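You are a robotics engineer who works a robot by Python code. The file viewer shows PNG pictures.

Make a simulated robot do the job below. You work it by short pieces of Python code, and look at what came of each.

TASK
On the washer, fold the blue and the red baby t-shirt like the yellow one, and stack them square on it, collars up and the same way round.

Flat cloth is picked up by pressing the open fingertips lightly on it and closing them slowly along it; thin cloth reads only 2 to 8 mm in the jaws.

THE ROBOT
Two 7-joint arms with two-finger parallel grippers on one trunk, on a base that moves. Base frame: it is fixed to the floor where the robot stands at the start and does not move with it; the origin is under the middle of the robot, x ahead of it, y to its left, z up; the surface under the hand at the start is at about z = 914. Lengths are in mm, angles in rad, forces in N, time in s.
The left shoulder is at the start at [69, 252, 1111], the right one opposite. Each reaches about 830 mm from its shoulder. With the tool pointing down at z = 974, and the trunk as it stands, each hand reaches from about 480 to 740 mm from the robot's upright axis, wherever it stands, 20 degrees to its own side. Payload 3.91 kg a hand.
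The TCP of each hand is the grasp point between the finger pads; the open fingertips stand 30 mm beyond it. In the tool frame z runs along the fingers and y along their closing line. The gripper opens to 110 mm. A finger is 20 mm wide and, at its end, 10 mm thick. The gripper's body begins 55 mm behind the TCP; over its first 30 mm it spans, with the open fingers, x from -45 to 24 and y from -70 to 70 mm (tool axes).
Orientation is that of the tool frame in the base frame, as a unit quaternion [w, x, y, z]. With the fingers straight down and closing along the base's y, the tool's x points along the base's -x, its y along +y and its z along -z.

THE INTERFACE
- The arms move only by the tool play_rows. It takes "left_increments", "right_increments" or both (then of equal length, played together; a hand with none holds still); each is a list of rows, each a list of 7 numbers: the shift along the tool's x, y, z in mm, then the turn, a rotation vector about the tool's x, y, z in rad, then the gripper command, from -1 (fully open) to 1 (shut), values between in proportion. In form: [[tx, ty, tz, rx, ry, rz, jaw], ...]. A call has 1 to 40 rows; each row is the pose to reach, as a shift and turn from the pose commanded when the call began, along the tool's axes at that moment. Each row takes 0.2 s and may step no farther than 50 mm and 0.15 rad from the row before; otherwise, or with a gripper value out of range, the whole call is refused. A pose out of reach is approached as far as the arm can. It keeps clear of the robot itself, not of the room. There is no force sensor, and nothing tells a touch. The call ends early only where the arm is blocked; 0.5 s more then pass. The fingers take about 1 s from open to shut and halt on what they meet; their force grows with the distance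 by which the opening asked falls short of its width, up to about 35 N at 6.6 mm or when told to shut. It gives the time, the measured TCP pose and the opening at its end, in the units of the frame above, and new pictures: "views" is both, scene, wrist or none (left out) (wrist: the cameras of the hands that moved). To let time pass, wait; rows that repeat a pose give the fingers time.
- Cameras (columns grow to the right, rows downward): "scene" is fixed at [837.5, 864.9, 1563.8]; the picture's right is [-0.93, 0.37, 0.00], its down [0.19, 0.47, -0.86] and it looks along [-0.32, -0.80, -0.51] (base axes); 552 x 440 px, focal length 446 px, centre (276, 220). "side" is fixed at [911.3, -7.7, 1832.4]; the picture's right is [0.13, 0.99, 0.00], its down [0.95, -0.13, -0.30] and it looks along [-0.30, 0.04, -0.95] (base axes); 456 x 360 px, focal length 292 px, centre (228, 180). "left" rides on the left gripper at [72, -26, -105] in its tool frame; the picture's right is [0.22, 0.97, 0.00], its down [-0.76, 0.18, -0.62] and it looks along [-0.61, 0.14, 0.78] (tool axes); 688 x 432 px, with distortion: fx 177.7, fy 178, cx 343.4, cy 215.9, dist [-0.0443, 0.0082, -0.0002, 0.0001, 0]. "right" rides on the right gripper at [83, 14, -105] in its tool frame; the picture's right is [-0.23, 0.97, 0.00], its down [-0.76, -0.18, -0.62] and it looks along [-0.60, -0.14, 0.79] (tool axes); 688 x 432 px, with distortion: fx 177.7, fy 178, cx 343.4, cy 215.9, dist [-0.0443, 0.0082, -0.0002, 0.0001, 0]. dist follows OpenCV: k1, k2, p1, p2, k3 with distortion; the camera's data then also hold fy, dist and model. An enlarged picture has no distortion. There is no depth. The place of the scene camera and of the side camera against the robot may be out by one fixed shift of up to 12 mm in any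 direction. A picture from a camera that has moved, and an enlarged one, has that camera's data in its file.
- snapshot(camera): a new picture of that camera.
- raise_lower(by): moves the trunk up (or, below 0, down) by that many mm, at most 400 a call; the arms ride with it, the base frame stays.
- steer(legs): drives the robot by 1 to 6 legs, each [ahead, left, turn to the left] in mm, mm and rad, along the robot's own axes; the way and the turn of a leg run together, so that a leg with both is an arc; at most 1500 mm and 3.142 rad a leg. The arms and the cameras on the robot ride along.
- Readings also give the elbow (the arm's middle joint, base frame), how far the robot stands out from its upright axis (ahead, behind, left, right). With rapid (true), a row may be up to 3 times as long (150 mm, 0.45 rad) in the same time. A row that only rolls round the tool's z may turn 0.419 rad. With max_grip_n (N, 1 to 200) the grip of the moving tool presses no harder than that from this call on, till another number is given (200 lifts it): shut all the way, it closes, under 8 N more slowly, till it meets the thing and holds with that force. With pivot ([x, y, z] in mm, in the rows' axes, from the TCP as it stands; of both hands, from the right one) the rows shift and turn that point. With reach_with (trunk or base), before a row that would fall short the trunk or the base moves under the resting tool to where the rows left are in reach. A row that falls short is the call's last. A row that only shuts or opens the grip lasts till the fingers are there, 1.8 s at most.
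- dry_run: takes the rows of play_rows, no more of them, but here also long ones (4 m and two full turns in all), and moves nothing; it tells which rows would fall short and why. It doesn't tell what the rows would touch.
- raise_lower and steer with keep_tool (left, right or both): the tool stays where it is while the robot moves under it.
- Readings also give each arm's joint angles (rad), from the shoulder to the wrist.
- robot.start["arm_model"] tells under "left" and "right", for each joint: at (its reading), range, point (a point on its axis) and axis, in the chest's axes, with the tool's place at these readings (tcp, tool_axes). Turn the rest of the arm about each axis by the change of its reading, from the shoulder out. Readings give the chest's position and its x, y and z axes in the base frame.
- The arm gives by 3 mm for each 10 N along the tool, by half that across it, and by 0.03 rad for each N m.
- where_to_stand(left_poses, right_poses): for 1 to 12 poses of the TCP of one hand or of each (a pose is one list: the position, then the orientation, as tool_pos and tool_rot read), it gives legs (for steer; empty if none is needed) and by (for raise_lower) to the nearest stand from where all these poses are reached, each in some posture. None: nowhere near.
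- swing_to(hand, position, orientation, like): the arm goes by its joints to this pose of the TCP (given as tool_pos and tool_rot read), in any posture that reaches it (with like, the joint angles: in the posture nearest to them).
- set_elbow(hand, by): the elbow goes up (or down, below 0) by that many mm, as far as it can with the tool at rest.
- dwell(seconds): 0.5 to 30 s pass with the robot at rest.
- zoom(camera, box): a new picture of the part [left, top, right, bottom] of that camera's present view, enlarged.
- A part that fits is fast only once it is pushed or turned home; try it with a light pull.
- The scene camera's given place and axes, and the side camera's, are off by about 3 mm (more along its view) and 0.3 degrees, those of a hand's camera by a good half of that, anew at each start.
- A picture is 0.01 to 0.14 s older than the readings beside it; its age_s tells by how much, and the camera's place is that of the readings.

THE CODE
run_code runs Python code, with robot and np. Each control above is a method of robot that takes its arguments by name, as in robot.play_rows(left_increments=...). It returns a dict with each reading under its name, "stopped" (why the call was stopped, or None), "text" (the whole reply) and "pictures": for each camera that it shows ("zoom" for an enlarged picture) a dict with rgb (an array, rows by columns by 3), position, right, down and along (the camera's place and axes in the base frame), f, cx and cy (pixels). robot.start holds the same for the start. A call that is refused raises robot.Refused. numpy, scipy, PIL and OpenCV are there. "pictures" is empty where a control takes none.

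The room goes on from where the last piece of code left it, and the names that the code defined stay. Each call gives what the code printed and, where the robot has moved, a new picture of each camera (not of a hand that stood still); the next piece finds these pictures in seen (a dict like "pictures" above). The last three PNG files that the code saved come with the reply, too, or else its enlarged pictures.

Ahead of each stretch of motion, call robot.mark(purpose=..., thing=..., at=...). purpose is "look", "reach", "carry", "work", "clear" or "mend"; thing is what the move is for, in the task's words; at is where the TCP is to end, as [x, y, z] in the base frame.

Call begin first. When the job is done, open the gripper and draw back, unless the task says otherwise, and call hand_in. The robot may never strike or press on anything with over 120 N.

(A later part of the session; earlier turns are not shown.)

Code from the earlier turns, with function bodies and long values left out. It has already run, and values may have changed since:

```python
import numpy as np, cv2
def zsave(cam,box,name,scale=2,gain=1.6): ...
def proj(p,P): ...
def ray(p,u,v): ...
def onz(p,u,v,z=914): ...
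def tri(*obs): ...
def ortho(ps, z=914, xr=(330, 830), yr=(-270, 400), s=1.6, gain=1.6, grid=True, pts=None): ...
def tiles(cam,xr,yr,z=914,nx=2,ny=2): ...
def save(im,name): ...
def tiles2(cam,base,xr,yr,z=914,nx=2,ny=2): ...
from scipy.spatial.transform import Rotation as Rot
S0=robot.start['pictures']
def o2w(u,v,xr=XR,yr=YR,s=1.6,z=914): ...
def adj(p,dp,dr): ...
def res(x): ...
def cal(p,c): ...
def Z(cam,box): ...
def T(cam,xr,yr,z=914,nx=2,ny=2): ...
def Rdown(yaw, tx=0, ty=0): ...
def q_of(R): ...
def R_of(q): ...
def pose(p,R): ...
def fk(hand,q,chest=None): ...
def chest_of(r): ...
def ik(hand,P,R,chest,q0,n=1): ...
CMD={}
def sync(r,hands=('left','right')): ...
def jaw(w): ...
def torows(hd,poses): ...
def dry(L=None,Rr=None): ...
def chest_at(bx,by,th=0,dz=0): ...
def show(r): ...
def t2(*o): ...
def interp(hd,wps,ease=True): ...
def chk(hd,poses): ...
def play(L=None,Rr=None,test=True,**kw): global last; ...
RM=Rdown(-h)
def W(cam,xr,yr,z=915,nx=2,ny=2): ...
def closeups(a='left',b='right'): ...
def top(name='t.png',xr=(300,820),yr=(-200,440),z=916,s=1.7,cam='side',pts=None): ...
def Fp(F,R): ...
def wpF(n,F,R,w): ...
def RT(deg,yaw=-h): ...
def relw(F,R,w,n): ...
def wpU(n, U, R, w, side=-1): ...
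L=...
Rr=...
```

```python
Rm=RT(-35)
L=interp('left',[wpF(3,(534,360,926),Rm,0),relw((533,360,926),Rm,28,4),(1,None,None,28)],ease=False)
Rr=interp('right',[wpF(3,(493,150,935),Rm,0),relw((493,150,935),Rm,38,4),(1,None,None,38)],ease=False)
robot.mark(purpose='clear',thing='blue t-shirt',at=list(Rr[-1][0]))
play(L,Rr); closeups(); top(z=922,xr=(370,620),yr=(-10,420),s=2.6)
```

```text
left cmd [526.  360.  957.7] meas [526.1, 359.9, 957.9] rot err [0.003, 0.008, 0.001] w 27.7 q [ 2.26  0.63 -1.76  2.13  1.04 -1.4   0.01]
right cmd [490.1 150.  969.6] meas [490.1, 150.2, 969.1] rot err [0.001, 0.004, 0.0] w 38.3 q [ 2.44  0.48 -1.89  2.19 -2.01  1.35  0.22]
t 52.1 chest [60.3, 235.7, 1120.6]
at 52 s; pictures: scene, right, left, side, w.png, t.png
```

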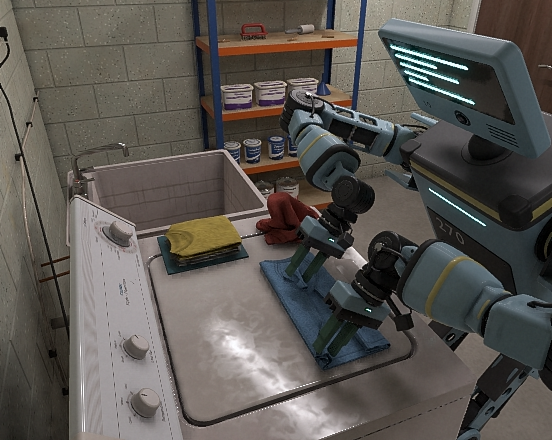

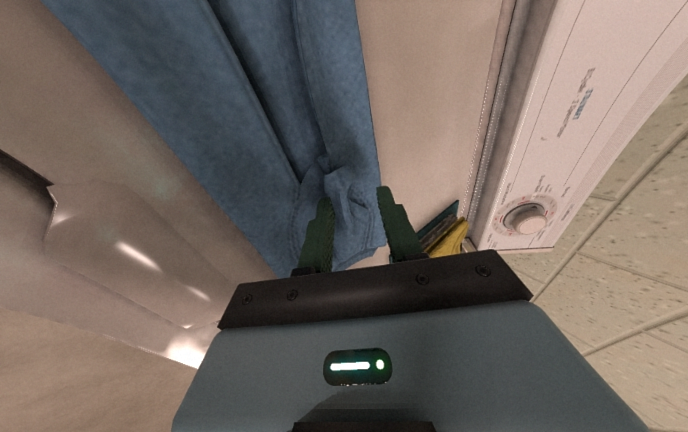

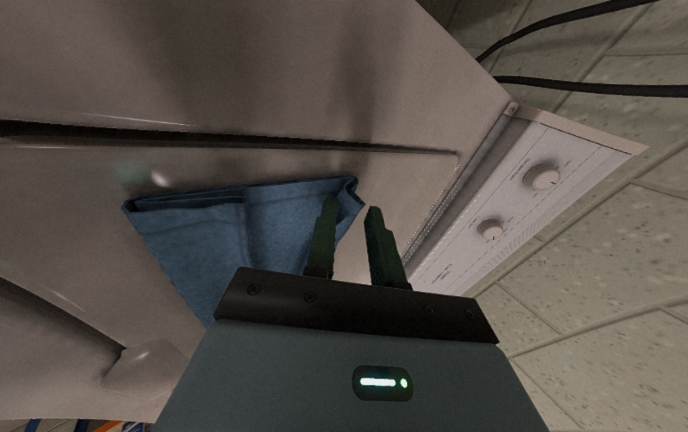

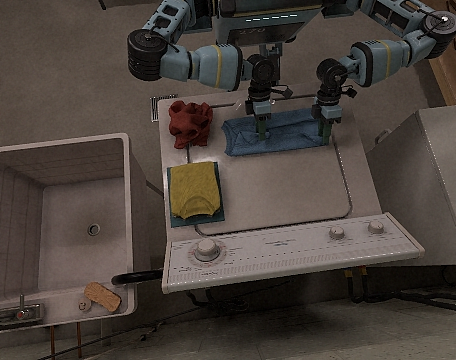

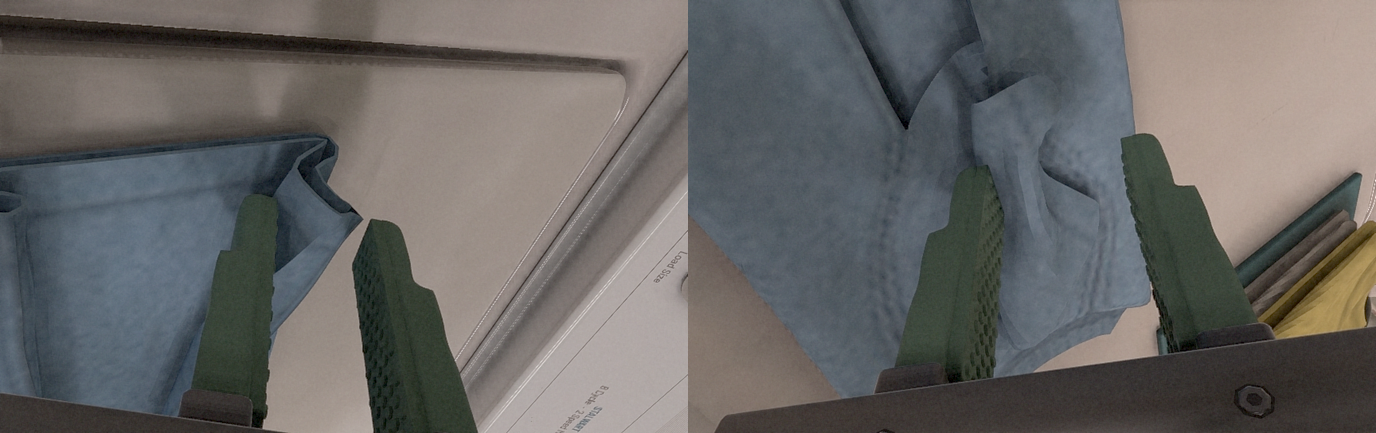

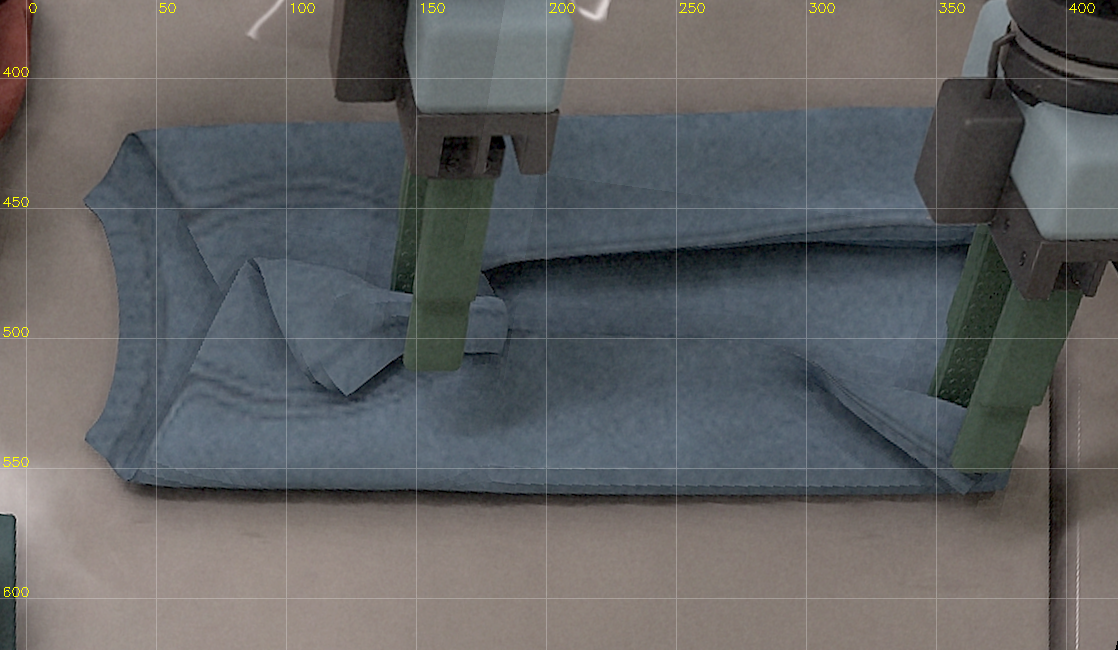

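```python
pl=robot.zoom(camera='left',box=[270,130,450,280])['pictures']['zoom']; pr=robot.zoom(camera='right',box=[255,140,435,290])['pictures']['zoom']
sideC=cal(S0['side'],'side'); sceneC=cal(S0['scene'],'scene')
def so(u,v,xr,yr,s,z,cam=None):
    cam=cam or sideC
    uv=proj(cam,o2w(u,v,xr,yr,s,z)); return (cam,uv[0],uv[1])
G=((370,620),(-10,420),2.6,922)
print('hem tab',tri((pl,361,215),so(965,493,*G)))
print('cuff tip',tri((pr,1100-688,204),so(347,396,*G)))
print('cuff fold',tri((pr,1010-688,345),so(250,260,*G)))
print('cuff low',tri((pr,975-688,101),so(503,299,*G)))
print('armpit near',tri((pr,907-688,128),so(485,272,*G)))
zsave('scene',[250,235,340,305],'a.png');zsave('scene',[295,315,365,375],'b.png');
```

```text
hem tab (array([563. , 359.7, 928.5]), [1.5, 1.5])
cuff tip (array([526.1, 121.2, 932.4]), [0.9, 0.9])
cuff fold (array([473.7,  84.5, 932. ]), [1.1, 1.1])
cuff low (array([489.9, 180.5, 933.3]), [0.6, 0.6])
armpit near (array([472.6, 176.4, 919.4]), [0.9, 0.9])
at 52 s; pictures: a.png, b.png
```

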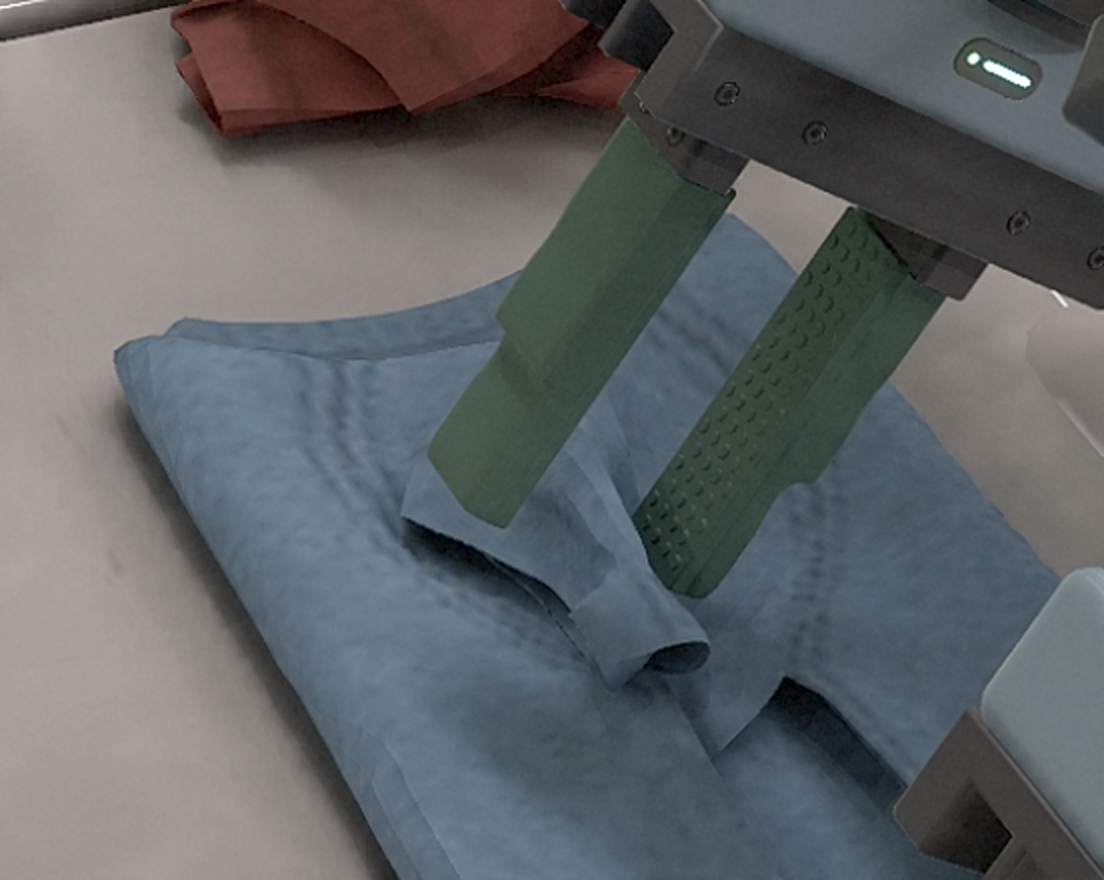

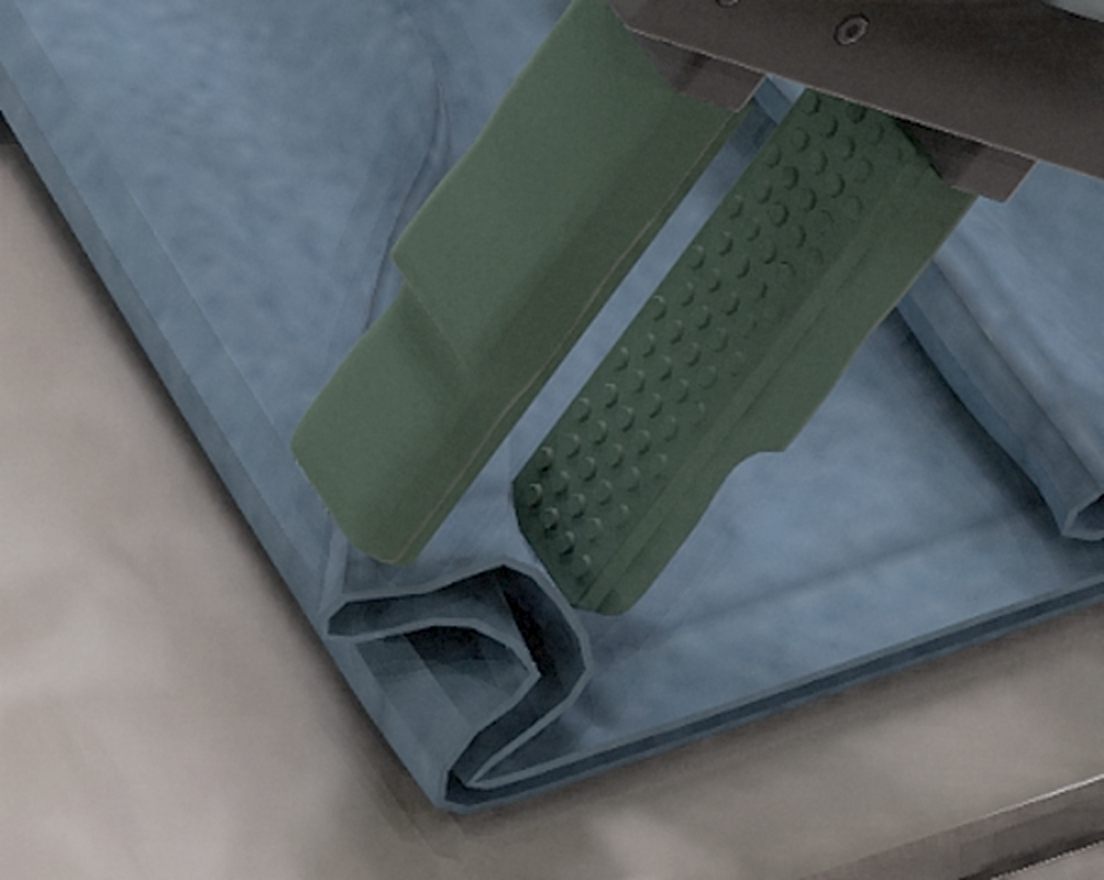

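```python
L=interp('left',[wpU(4,(571,360,930),RT(-10),42,1),wpU(2,(570,360,924),RT(4),42,1),wpU(4,(530,360,924),RT(9),40,1),wpU(4,(490,360,924.5),RT(12),34,1),wpU(3,(470,362,965),RT(5),30,1)])
Rr=interp('right',[wpU(4,(538,130,942),RT(-10),58,1),wpU(2,(537,128,929),RT(5),58,1),wpU(4,(485,130,930),RT(9),50,1),wpU(4,(428,132,929),RT(12),36,1),wpU(3,(440,150,975),RT(5),30,1)])
print(chk('left',L),chk('right',Rr))
robot.mark(purpose='work',thing='blue t-shirt',at=list(Rr[-1][0]))
play(L,Rr); top(z=922,xr=(370,620),yr=(-10,420),s=2.6); zsave('scene',[240,230,410,385],'a.png');
```

```text
(np.float64(20.6), 0.122) (np.float64(23.5), 0.131)
left cmd [457.7 362.  996.2] meas [457.8, 362.7, 996.5] rot err [0.002, 0.005, 0.004] w 29.7 q [ 2.3   0.6  -1.61  1.89  1.86 -1.62 -0.27]
right cmd [ 427.7  150.  1006.2] meas [427.8, 150.1, 1005.6] rot err [0.0, 0.003, 0.004] w 30.4 q [ 2.44  0.49 -1.72  1.94 -1.18  1.49 -0.18]
t 56.6 chest [60.4, 235.6, 1120.3]
at 57 s; pictures: scene, right, left, side, t.png, a.png
```

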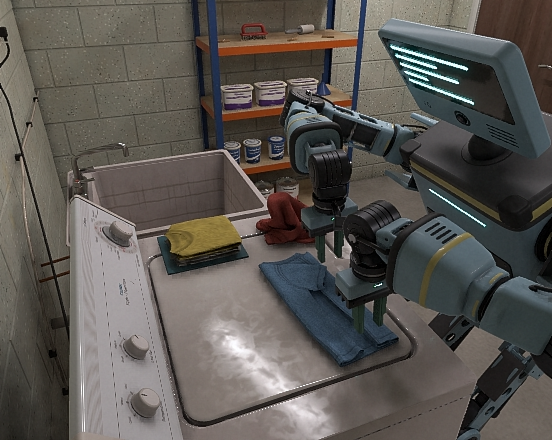

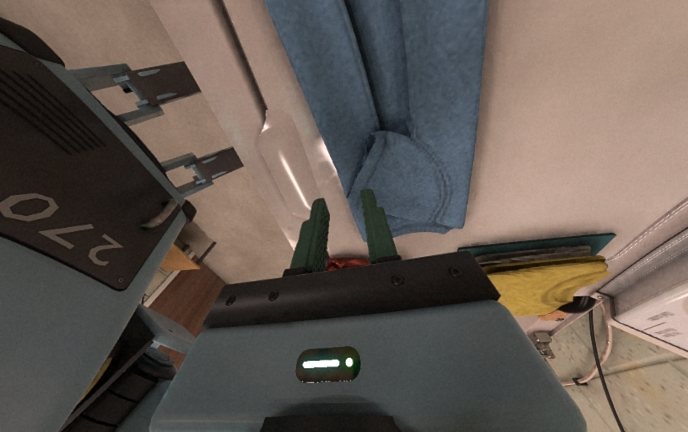

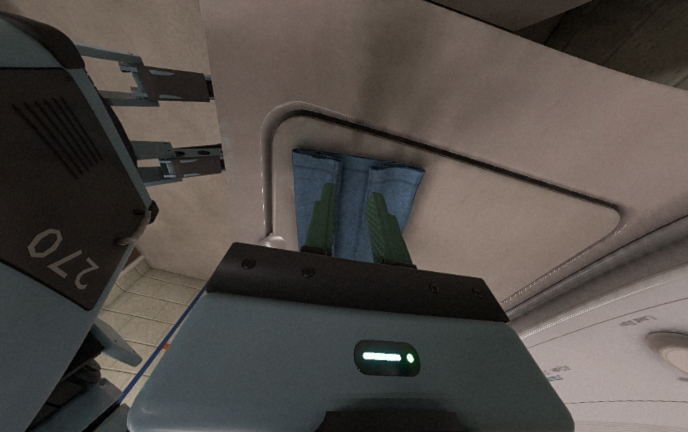

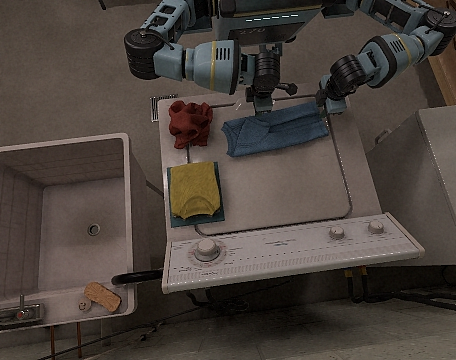

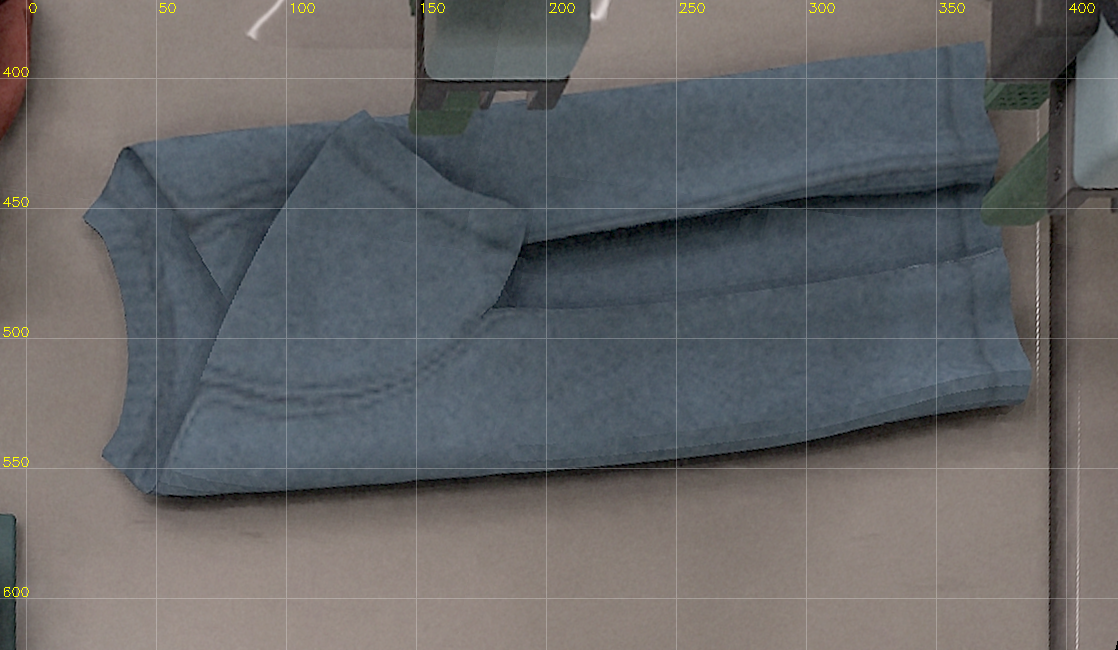

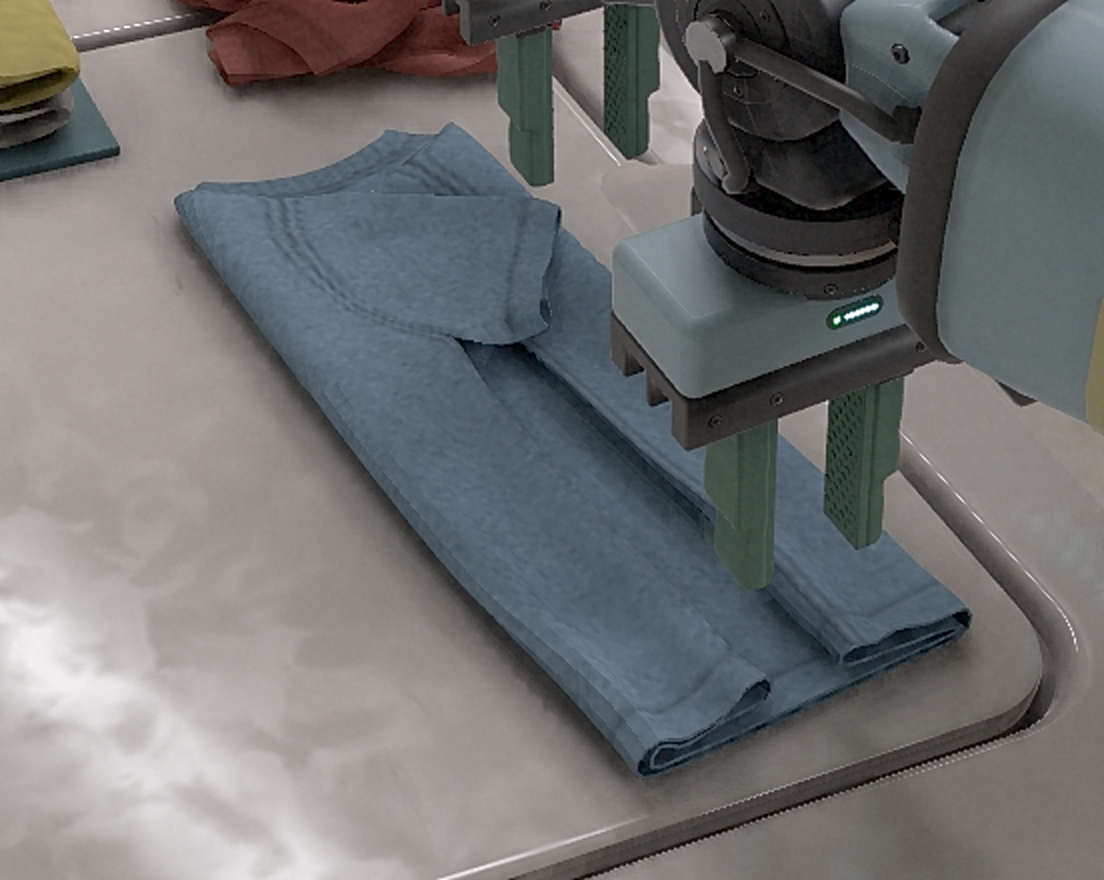

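```python
xr=(360,560); yr=(280,420)
save(ortho(W('left',xr,yr,nx=1,ny=1),z=920,xr=xr,yr=yr,s=4),'a.png')
def frame(th):
    a=np.array([-np.sin(th),np.cos(th),0]); b=np.array([np.cos(th),np.sin(th),0]); return a,b   # a: collar->hem, b: near->far
def Rax(th,flip,lean=0,tilt=0):
    # closing along a; lean: hand leans toward +b (deg); tilt: hand leans toward +a (deg)
    a,b=frame(th)
    R=Rdown(th-(np.pi if flip else 0))
    return Rot.from_rotvec(-b*np.radians(tilt)).as_matrix()@Rot.from_rotvec(a*np.radians(lean)).as_matrix()@R
th=np.radians(7); a_,b_=frame(th); print(Rax(th,0,10,0)[:,2],Rax(th,0,0,10)[:,2])
H=np.array([454,378,0.])
for lean in (0,5,9):
  def pp(s,z,side,tilt=0):
    R=Rax(th,side>0,lean*side,tilt); return (Fp(H+a_*s+b_*55*side+[0,0,z],R),R,jaw(30))
  seq=[(-18,950,0),(-18,914,0),(-100,1030,-10),(-190,1060,-15),(-280,1010,-25),(-305,940,-30),(-200,980,0),(-195,915,0)]
  L=[(CMD['left'][0]+[-30,0,0],Rdown(-0.7),0)]+[pp(s,z,-1,t) for s,z,t in seq]
  Rr=[(np.array([530,230,1000.]),Rdown(-2.3),0)]+[pp(s,z,1,t) for s,z,t in seq]
  print(lean,dry(L,Rr)['text'])
```

```text
[-0.17 -0.02 -0.98] [ 0.02 -0.17 -0.98]
0 left hand would fall short: row 5, 6, 7, 8 (row 5: the arm would meet the other arm; short by 15.0 mm and 0.017 rad; the last pose is in reach with the trunk moved by -200.0 mm; with reach_with the robot looks for a place from which the rows are in reach)
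right hand would fall short: row 8 (row 8: the arm would meet the other arm; short by 41.0 mm and 0.175 rad; another posture of the arm reaches the last pose; with reach_with the robot looks for a place from which the rows are in reach)
5 left hand would fall short: row 6, 7, 8 (row 6: the arm would meet the robot's body; short by 87.0 mm and 0.157 rad; the last pose is in reach with the trunk moved by -200.0 mm; with reach_with the robot looks for a place from which the rows are in reach)
right hand would fall short: row 2 (row 2: the arm would meet the robot's body; short by 10.0 mm and 0.052 rad; another posture of the arm reaches the last pose; with reach_with the robot looks for a place from which the rows are in reach)
9 left hand would fall short: row 6, 7, 8 (row 6: the arm would meet the robot's body; short by 86.0 mm and 0.157 rad; the last pose is in reach with the trunk moved by -200.0 mm; with reach_with the robot looks for a place from which the rows are in reach)
right hand would fall short: row 2, 3 (row 2: the arm would meet the robot's body; short by 12.0 mm and 0.07 rad; another posture of the arm reaches the last pose; with reach_with the robot looks for a place from which the rows are in reach)
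at 57 s; pictures: scene, side, a.png
```

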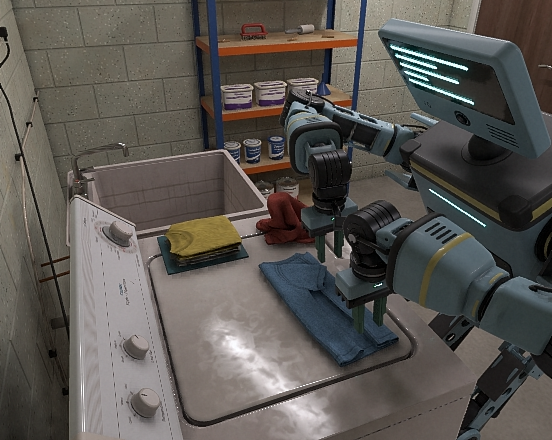

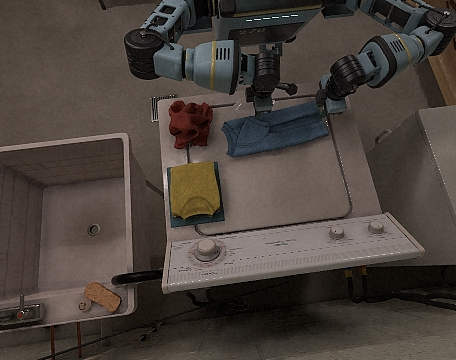

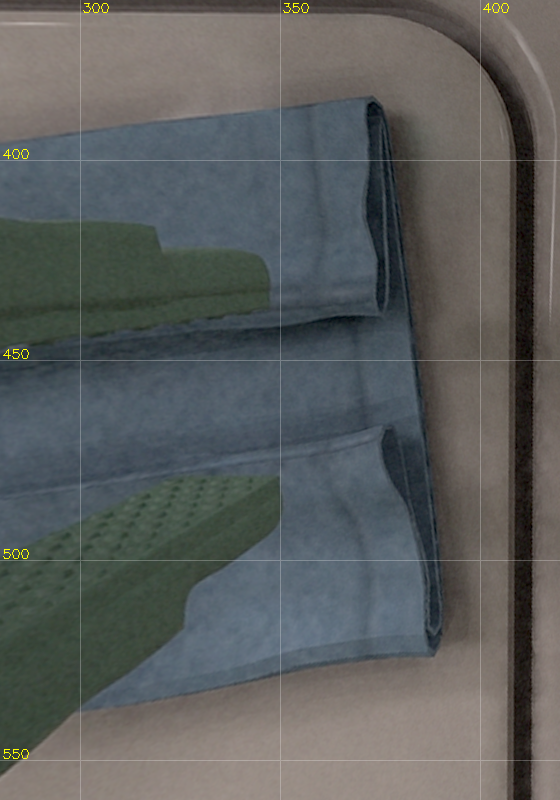

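```python
import re
def short(t):
    return ' | '.join(re.findall(r'(\w+ hand would fall short: row [\d, ]+\(row \d+: [^;]*; short by [\d.]+ mm)',t)) or 'OK'
H=np.array([453,382,0.])
def pp(s,z,side,lean,tilt=0,sh=0,hw=55):
    R=Rax(th,side>0,lean*side,tilt); return (Fp(H+a_*s+b_*hw*side+[0,sh,z],R),R,jaw(30))
for ll,lr in ((0,0),(6,0),(10,0),(6,3),(3,6)):
  for sh,tl in ((0,0),(0,-20),(80,-25),(140,-25)):
    seq=[(-18,950,0,0),(-18,914,0,0),(-50,980,0,0),(-100,1030,tl*.3,0),(-190,1050,tl*.5,sh*.6),(-280,1000,tl*.8,sh),(-305,940,tl,sh),(-365,940,0,sh),(-200,980,0,sh),(-195,915,0,sh)]
    L=[(CMD['left'][0]+[-30,0,0],Rdown(-0.7),0)]+[pp(s,z,-1,ll,t,q) for s,z,t,q in seq]
    Rr=[(np.array([530,230,1000.]),Rdown(-2.3),0)]+[pp(s,z,1,lr,t,q) for s,z,t,q in seq]
    print(ll,lr,sh,tl,short(dry(L,Rr)['text']))
```

```text
0 0 0 0 left hand would fall short: row 7, 8, 9, 10 (row 7: the arm would meet the other arm; short by 60.0 mm | right hand would fall short: row 10 (row 10: the arm would meet the other arm; short by 94.0 mm
0 0 0 -20 left hand would fall short: row 7, 8, 9, 10 (row 7: the arm would meet the other arm; short by 84.0 mm | right hand would fall short: row 10 (row 10: the arm would meet the other arm; short by 93.0 mm
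0 0 80 -25 left hand would fall short: row 7, 8, 9 (row 7: the arm would meet the other arm; short by 31.0 mm | right hand would fall short: row 9 (row 9: the arm would meet the other arm; short by 39.0 mm
0 0 140 -25 left hand would fall short: row 8 (row 8: the arm would meet the other arm; short by 57.0 mm | right hand would fall short: row 9, 10 (row 9: the arm would meet the other arm; short by 33.0 mm
6 0 0 0 left hand would fall short: row 9, 10 (row 9: the arm would meet the robot's body; short by 60.0 mm
6 0 0 -20 left hand would fall short: row 7, 8, 9, 10 (row 7: the arm would meet the robot's body; short by 47.0 mm
6 0 80 -25 left hand would fall short: row 8, 9 (row 8: the arm would meet the robot's body; short by 32.0 mm
6 0 140 -25 OK
10 0 0 0 left hand would fall short: row 9, 10 (row 9: the arm would meet the robot's body; short by 60.0 mm
10 0 0 -20 left hand would fall short: row 7, 8, 9, 10 (row 7: the arm would meet the robot's body; short by 62.0 mm
10 0 80 -25 left hand would fall short: row 8, 9 (row 8: the arm would meet the robot's body; short by 33.0 mm
10 0 140 -25 OK
6 3 0 0 left hand would fall short: row 9, 10 (row 9: the arm would meet the robot's body; short by 60.0 mm | right hand would fall short: row 2 (row 2: the arm would meet the robot's body; short by 10.0 mm
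6 3 0 -20 left hand would fall short: row 7, 8, 9, 10 (row 7: the arm would meet the robot's body; short by 47.0 mm | right hand would fall short: row 2 (row 2: the arm would meet the robot's body; short by 10.0 mm
6 3 80 -25 left hand would fall short: row 8, 9 (row 8: the arm would meet the robot's body; short by 32.0 mm | right hand would fall short: row 2 (row 2: the arm would meet the robot's body; short by 10.0 mm
6 3 140 -25 right hand would fall short: row 2 (row 2: the arm would meet the robot's body; short by 10.0 mm
3 6 0 0 left hand would fall short: row 9, 10 (row 9: the arm would meet the robot's body; short by 60.0 mm | right hand would fall short: row 2, 3 (row 2: the arm would meet the robot's body; short by 12.0 mm
3 6 0 -20 left hand would fall short: row 7, 8, 9, 10 (row 7: the arm would meet the robot's body; short by 47.0 mm | right hand would fall short: row 2, 3 (row 2: the arm would meet the robot's body; short by 12.0 mm
3 6 80 -25 left hand would fall short: row 8, 9 (row 8: the arm would meet the robot's body; short by 32.0 mm | right hand would fall short: row 2, 3 (row 2: the arm would meet the robot's body; short by 12.0 mm
3 6 140 -25 right hand would fall short: row 2, 3 (row 2: the arm would meet the robot's body; short by 12.0 mm
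at 57 s; pictures: scene, side
```

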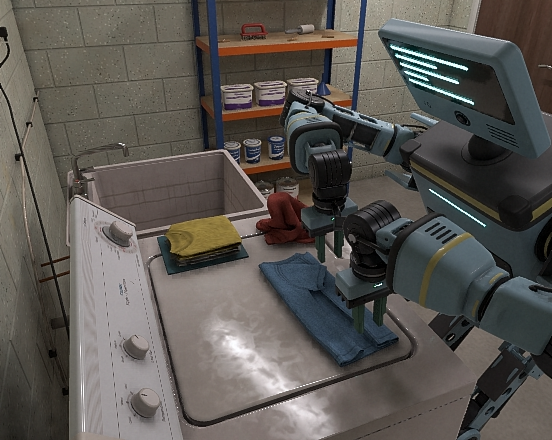

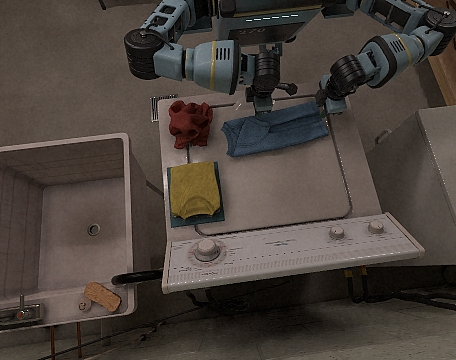

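```python
H=np.array([453,381,0.]); LL=7
def wS(n,s,z,side,w,tilt=0,hw=55,H_=None,th_=None,lean=None):
    t=th if th_ is None else th_; a,b=frame(t); HH=H if H_ is None else H_
    R=Rax(t,side>0,(-LL if side<0 else 0) if lean is None else lean,tilt)
    return (n,Fp(HH+a*s+b*hw*side+[0,0,z],R),R,w)
L=interp('left',[wS(13,-20,950,-1,32),wS(3,-20,934,-1,32),wS(4,-20,913.5,-1,32)])
Rr=interp('right',[(8,(515,235,1000),Rdown(-2.5),32),wS(8,-20,940,1,32),wS(4,-20,912.5,1,32)])
print(chk('left',L),chk('right',Rr))
robot.mark(purpose='reach',thing='blue t-shirt',at=list(Rr[-1][0]))
play(L,Rr); closeups()
```

```text
(np.float64(7.1), 0.131) (np.float64(22.5), 0.117)
left cmd [397.2 354.  943.3] meas [397.0, 354.0, 945.0] rot err [0.0, 0.004, 0.002] w 31.0 q [ 2.39  0.61 -1.82  2.26  1.61 -1.38  1.75]
right cmd [510.  367.9 942.5] meas [510.3, 368.4, 945.3] rot err [-0.002, -0.0, -0.0] w 31.4 q [ 2.21 -0.22 -1.69  1.08 -1.38  1.51  1.16]
t 61.5 chest [59.9, 235.6, 1120.2]
at 62 s; pictures: scene, right, left, side, w.png
```

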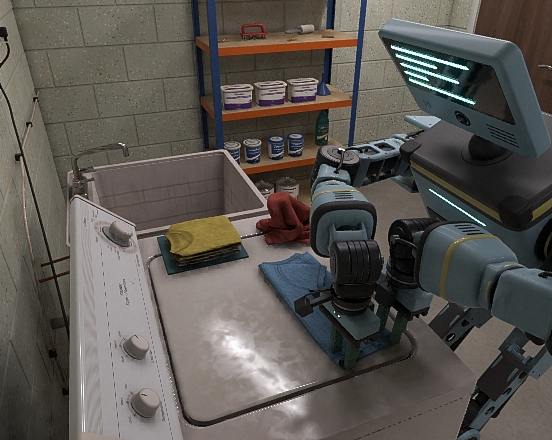

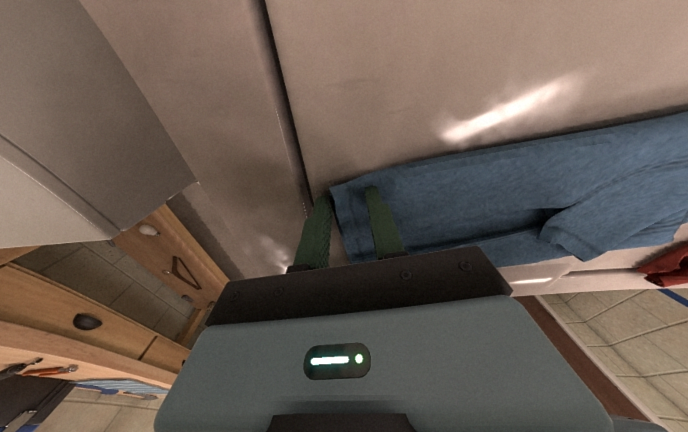

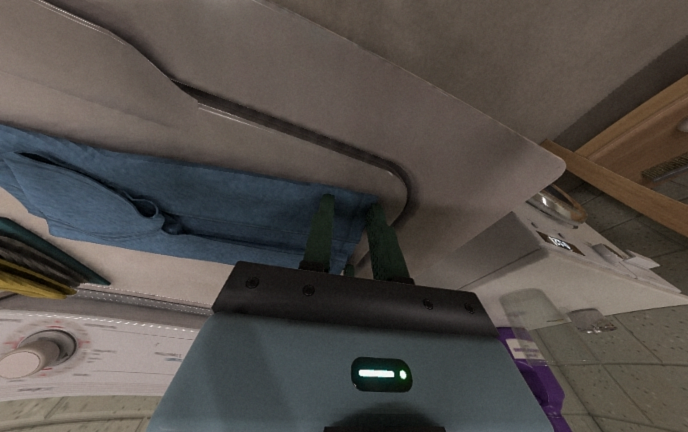

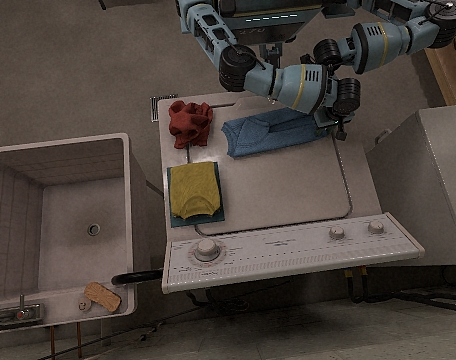

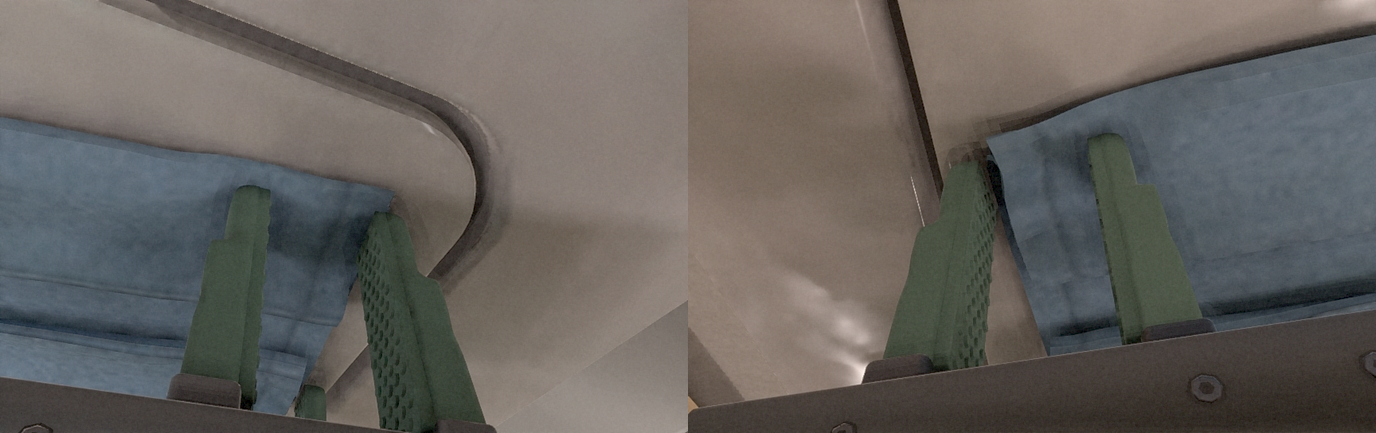

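```python
L=interp('left',[wS(7,-31,913.5,-1,7),wS(1,-31,913.5,-1,0),(1,None,None,0)],ease=False)
Rr=interp('right',[wS(2,-23.5,912.5,1,25,tilt=4),wS(5,-31.5,912.5,1,7,tilt=2),wS(1,-31.5,912.5,1,0,tilt=2),(1,None,None,0)],ease=False)
robot.mark(purpose='work',thing='blue t-shirt',at=list(Rr[-1][0]))
play(L,Rr); closeups(); zsave('scene',[320,315,420,385],'a.png');
```

```text
left cmd [398.6 343.1 943.3] meas [397.9, 343.7, 944.9] rot err [0.004, 0.004, 0.006] w 2.6 q [ 2.39  0.57 -1.82  2.24  1.62 -1.38  1.78]
right cmd [511.3 357.5 942.5] meas [510.9, 358.6, 945.4] rot err [0.003, -0.002, 0.002] w 7.6 q [ 2.11 -0.2  -1.54  1.1  -1.57  1.64  1.17]
t 69.0 chest [59.8, 235.5, 1120.6]
at 69 s; pictures: scene, right, left, side, w.png, a.png
```

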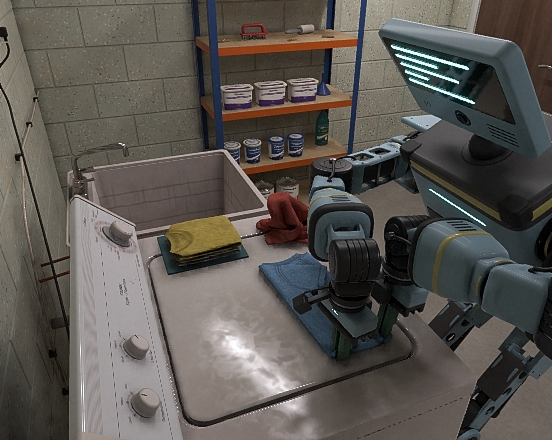

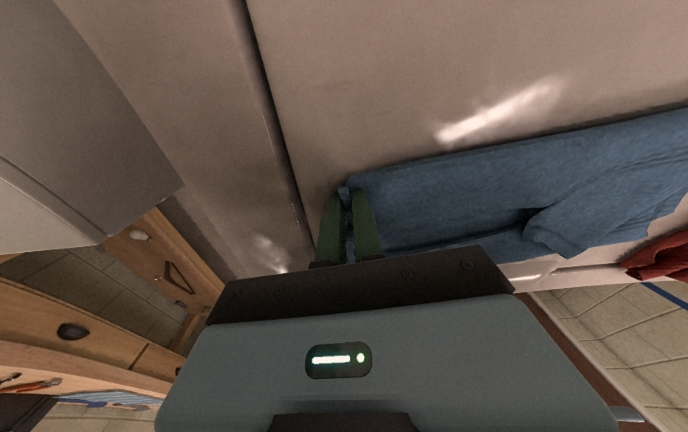

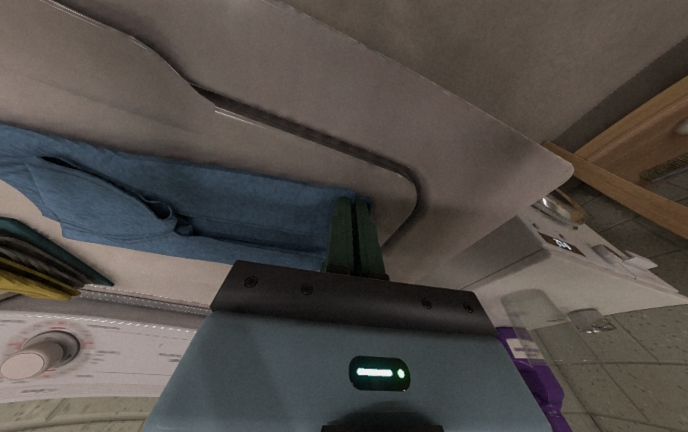

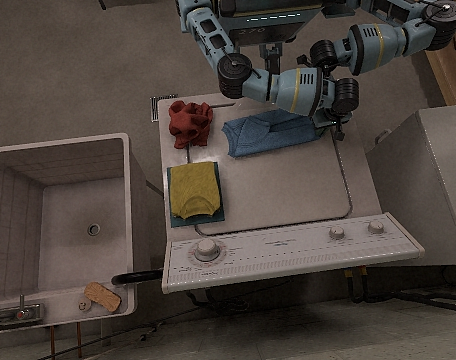

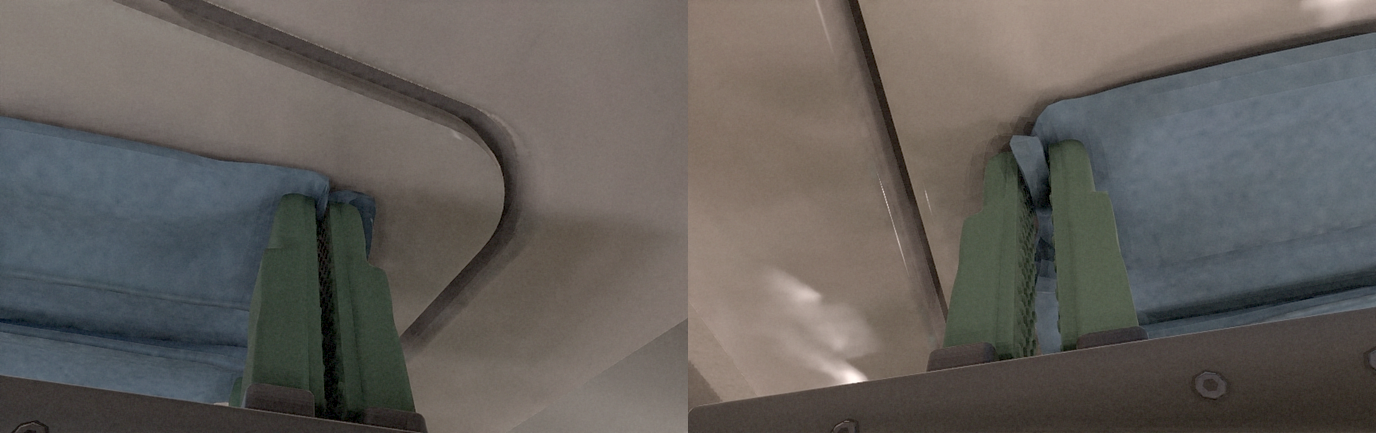

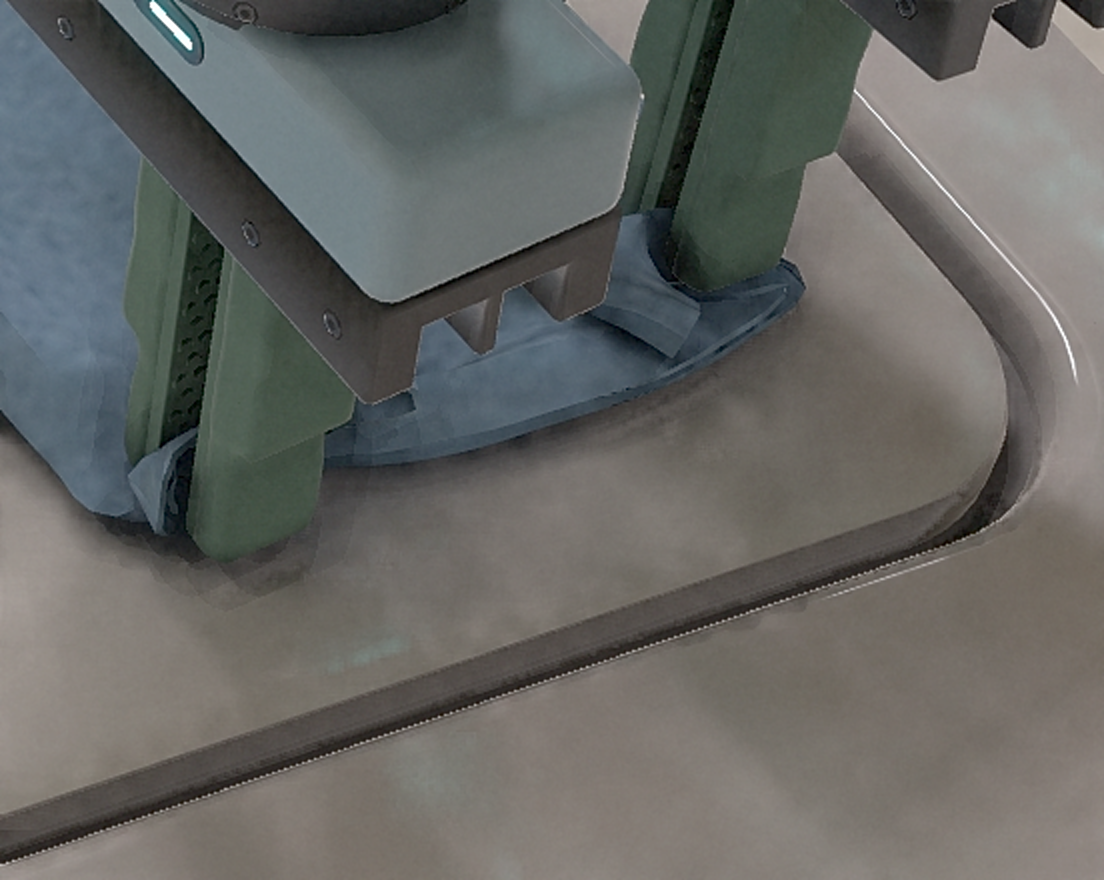

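```python
robot.mark(purpose='mend',thing='blue t-shirt',at=list(CMD['left'][0]))
L=interp('left',[wS(1,-30,917.5,-1,8),wS(4,-14,918,-1,40),wS(2,-14,913.5,-1,40,tilt=4)],ease=False)
play(L); closeups(); zsave('scene',[320,315,420,385],'a.png');
```

```text
left cmd [396.2 362.  943.2] meas [396.0, 361.8, 944.2] rot err [0.004, 0.002, 0.004] w 40.3 q [ 2.37  0.68 -1.81  2.3   1.58 -1.34  1.74]
t 70.8 chest [59.9, 235.4, 1120.6]
at 71 s; pictures: scene, left, side, w.png, a.png
```

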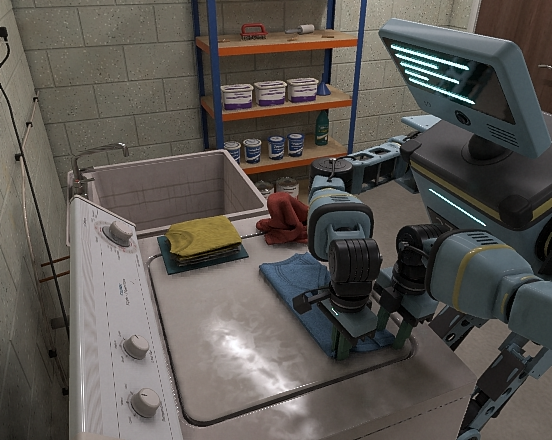

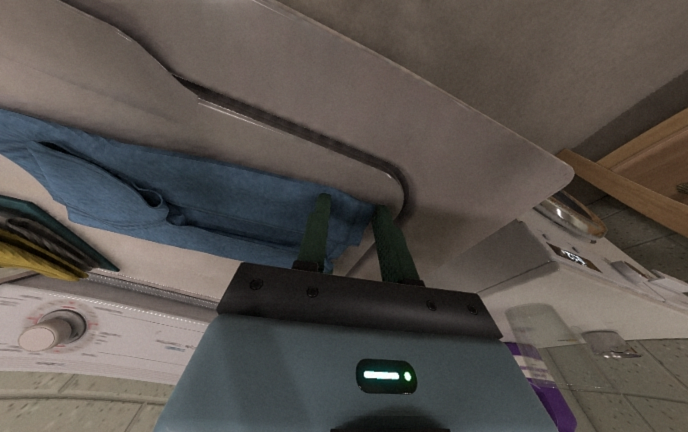

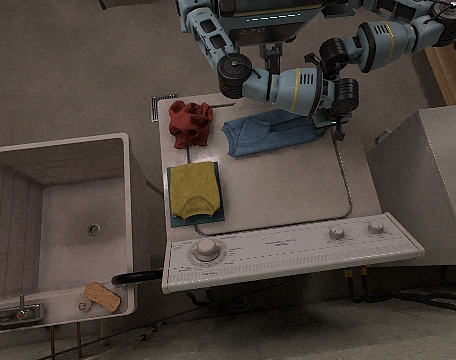

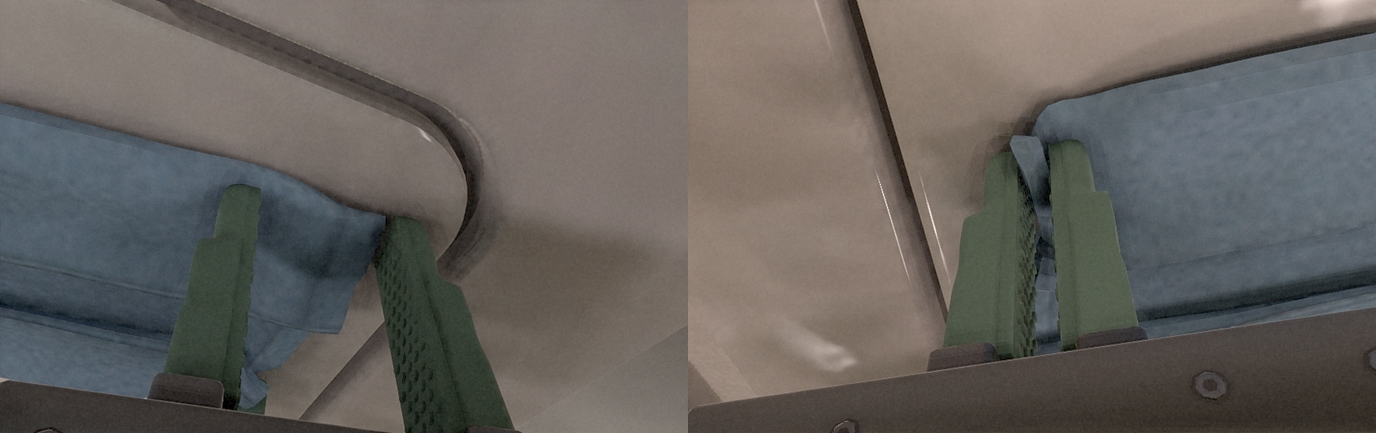

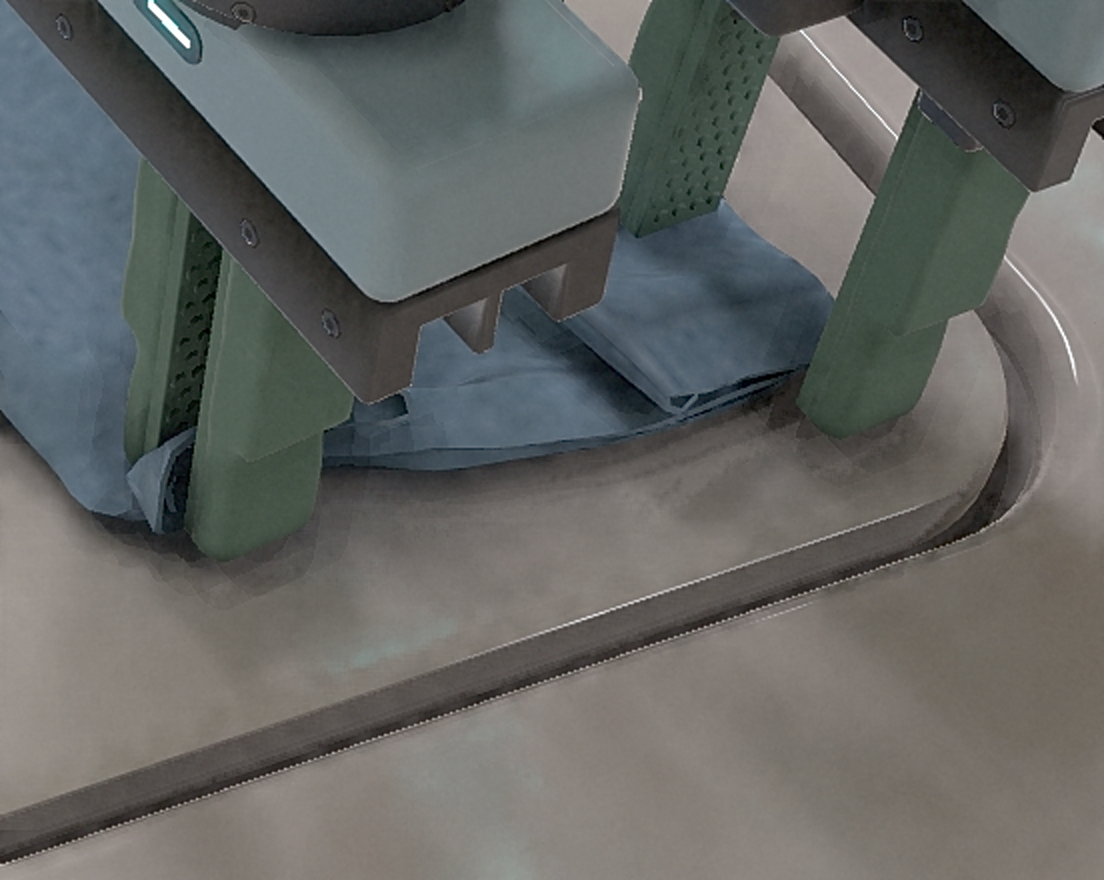

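```python
L=interp('left',[wS(7,-30,912.5,-1,7,tilt=3,hw=52),wS(1,-30,912.5,-1,0,tilt=3,hw=52),(1,None,None,0)],ease=False)
play(L); closeups(); top(z=922,xr=(370,620),yr=(-10,420),s=2.6); zsave('scene',[320,315,420,385],'a.png');
```

```text
left cmd [401.2 346.  942.2] meas [400.3, 345.6, 944.1] rot err [0.002, 0.005, 0.005] w 7.6 q [ 2.36  0.62 -1.8   2.26  1.59 -1.35  1.76]
t 77.7 chest [59.7, 235.6, 1120.6]
at 78 s; pictures: scene, left, side, w.png, t.png, a.png
```

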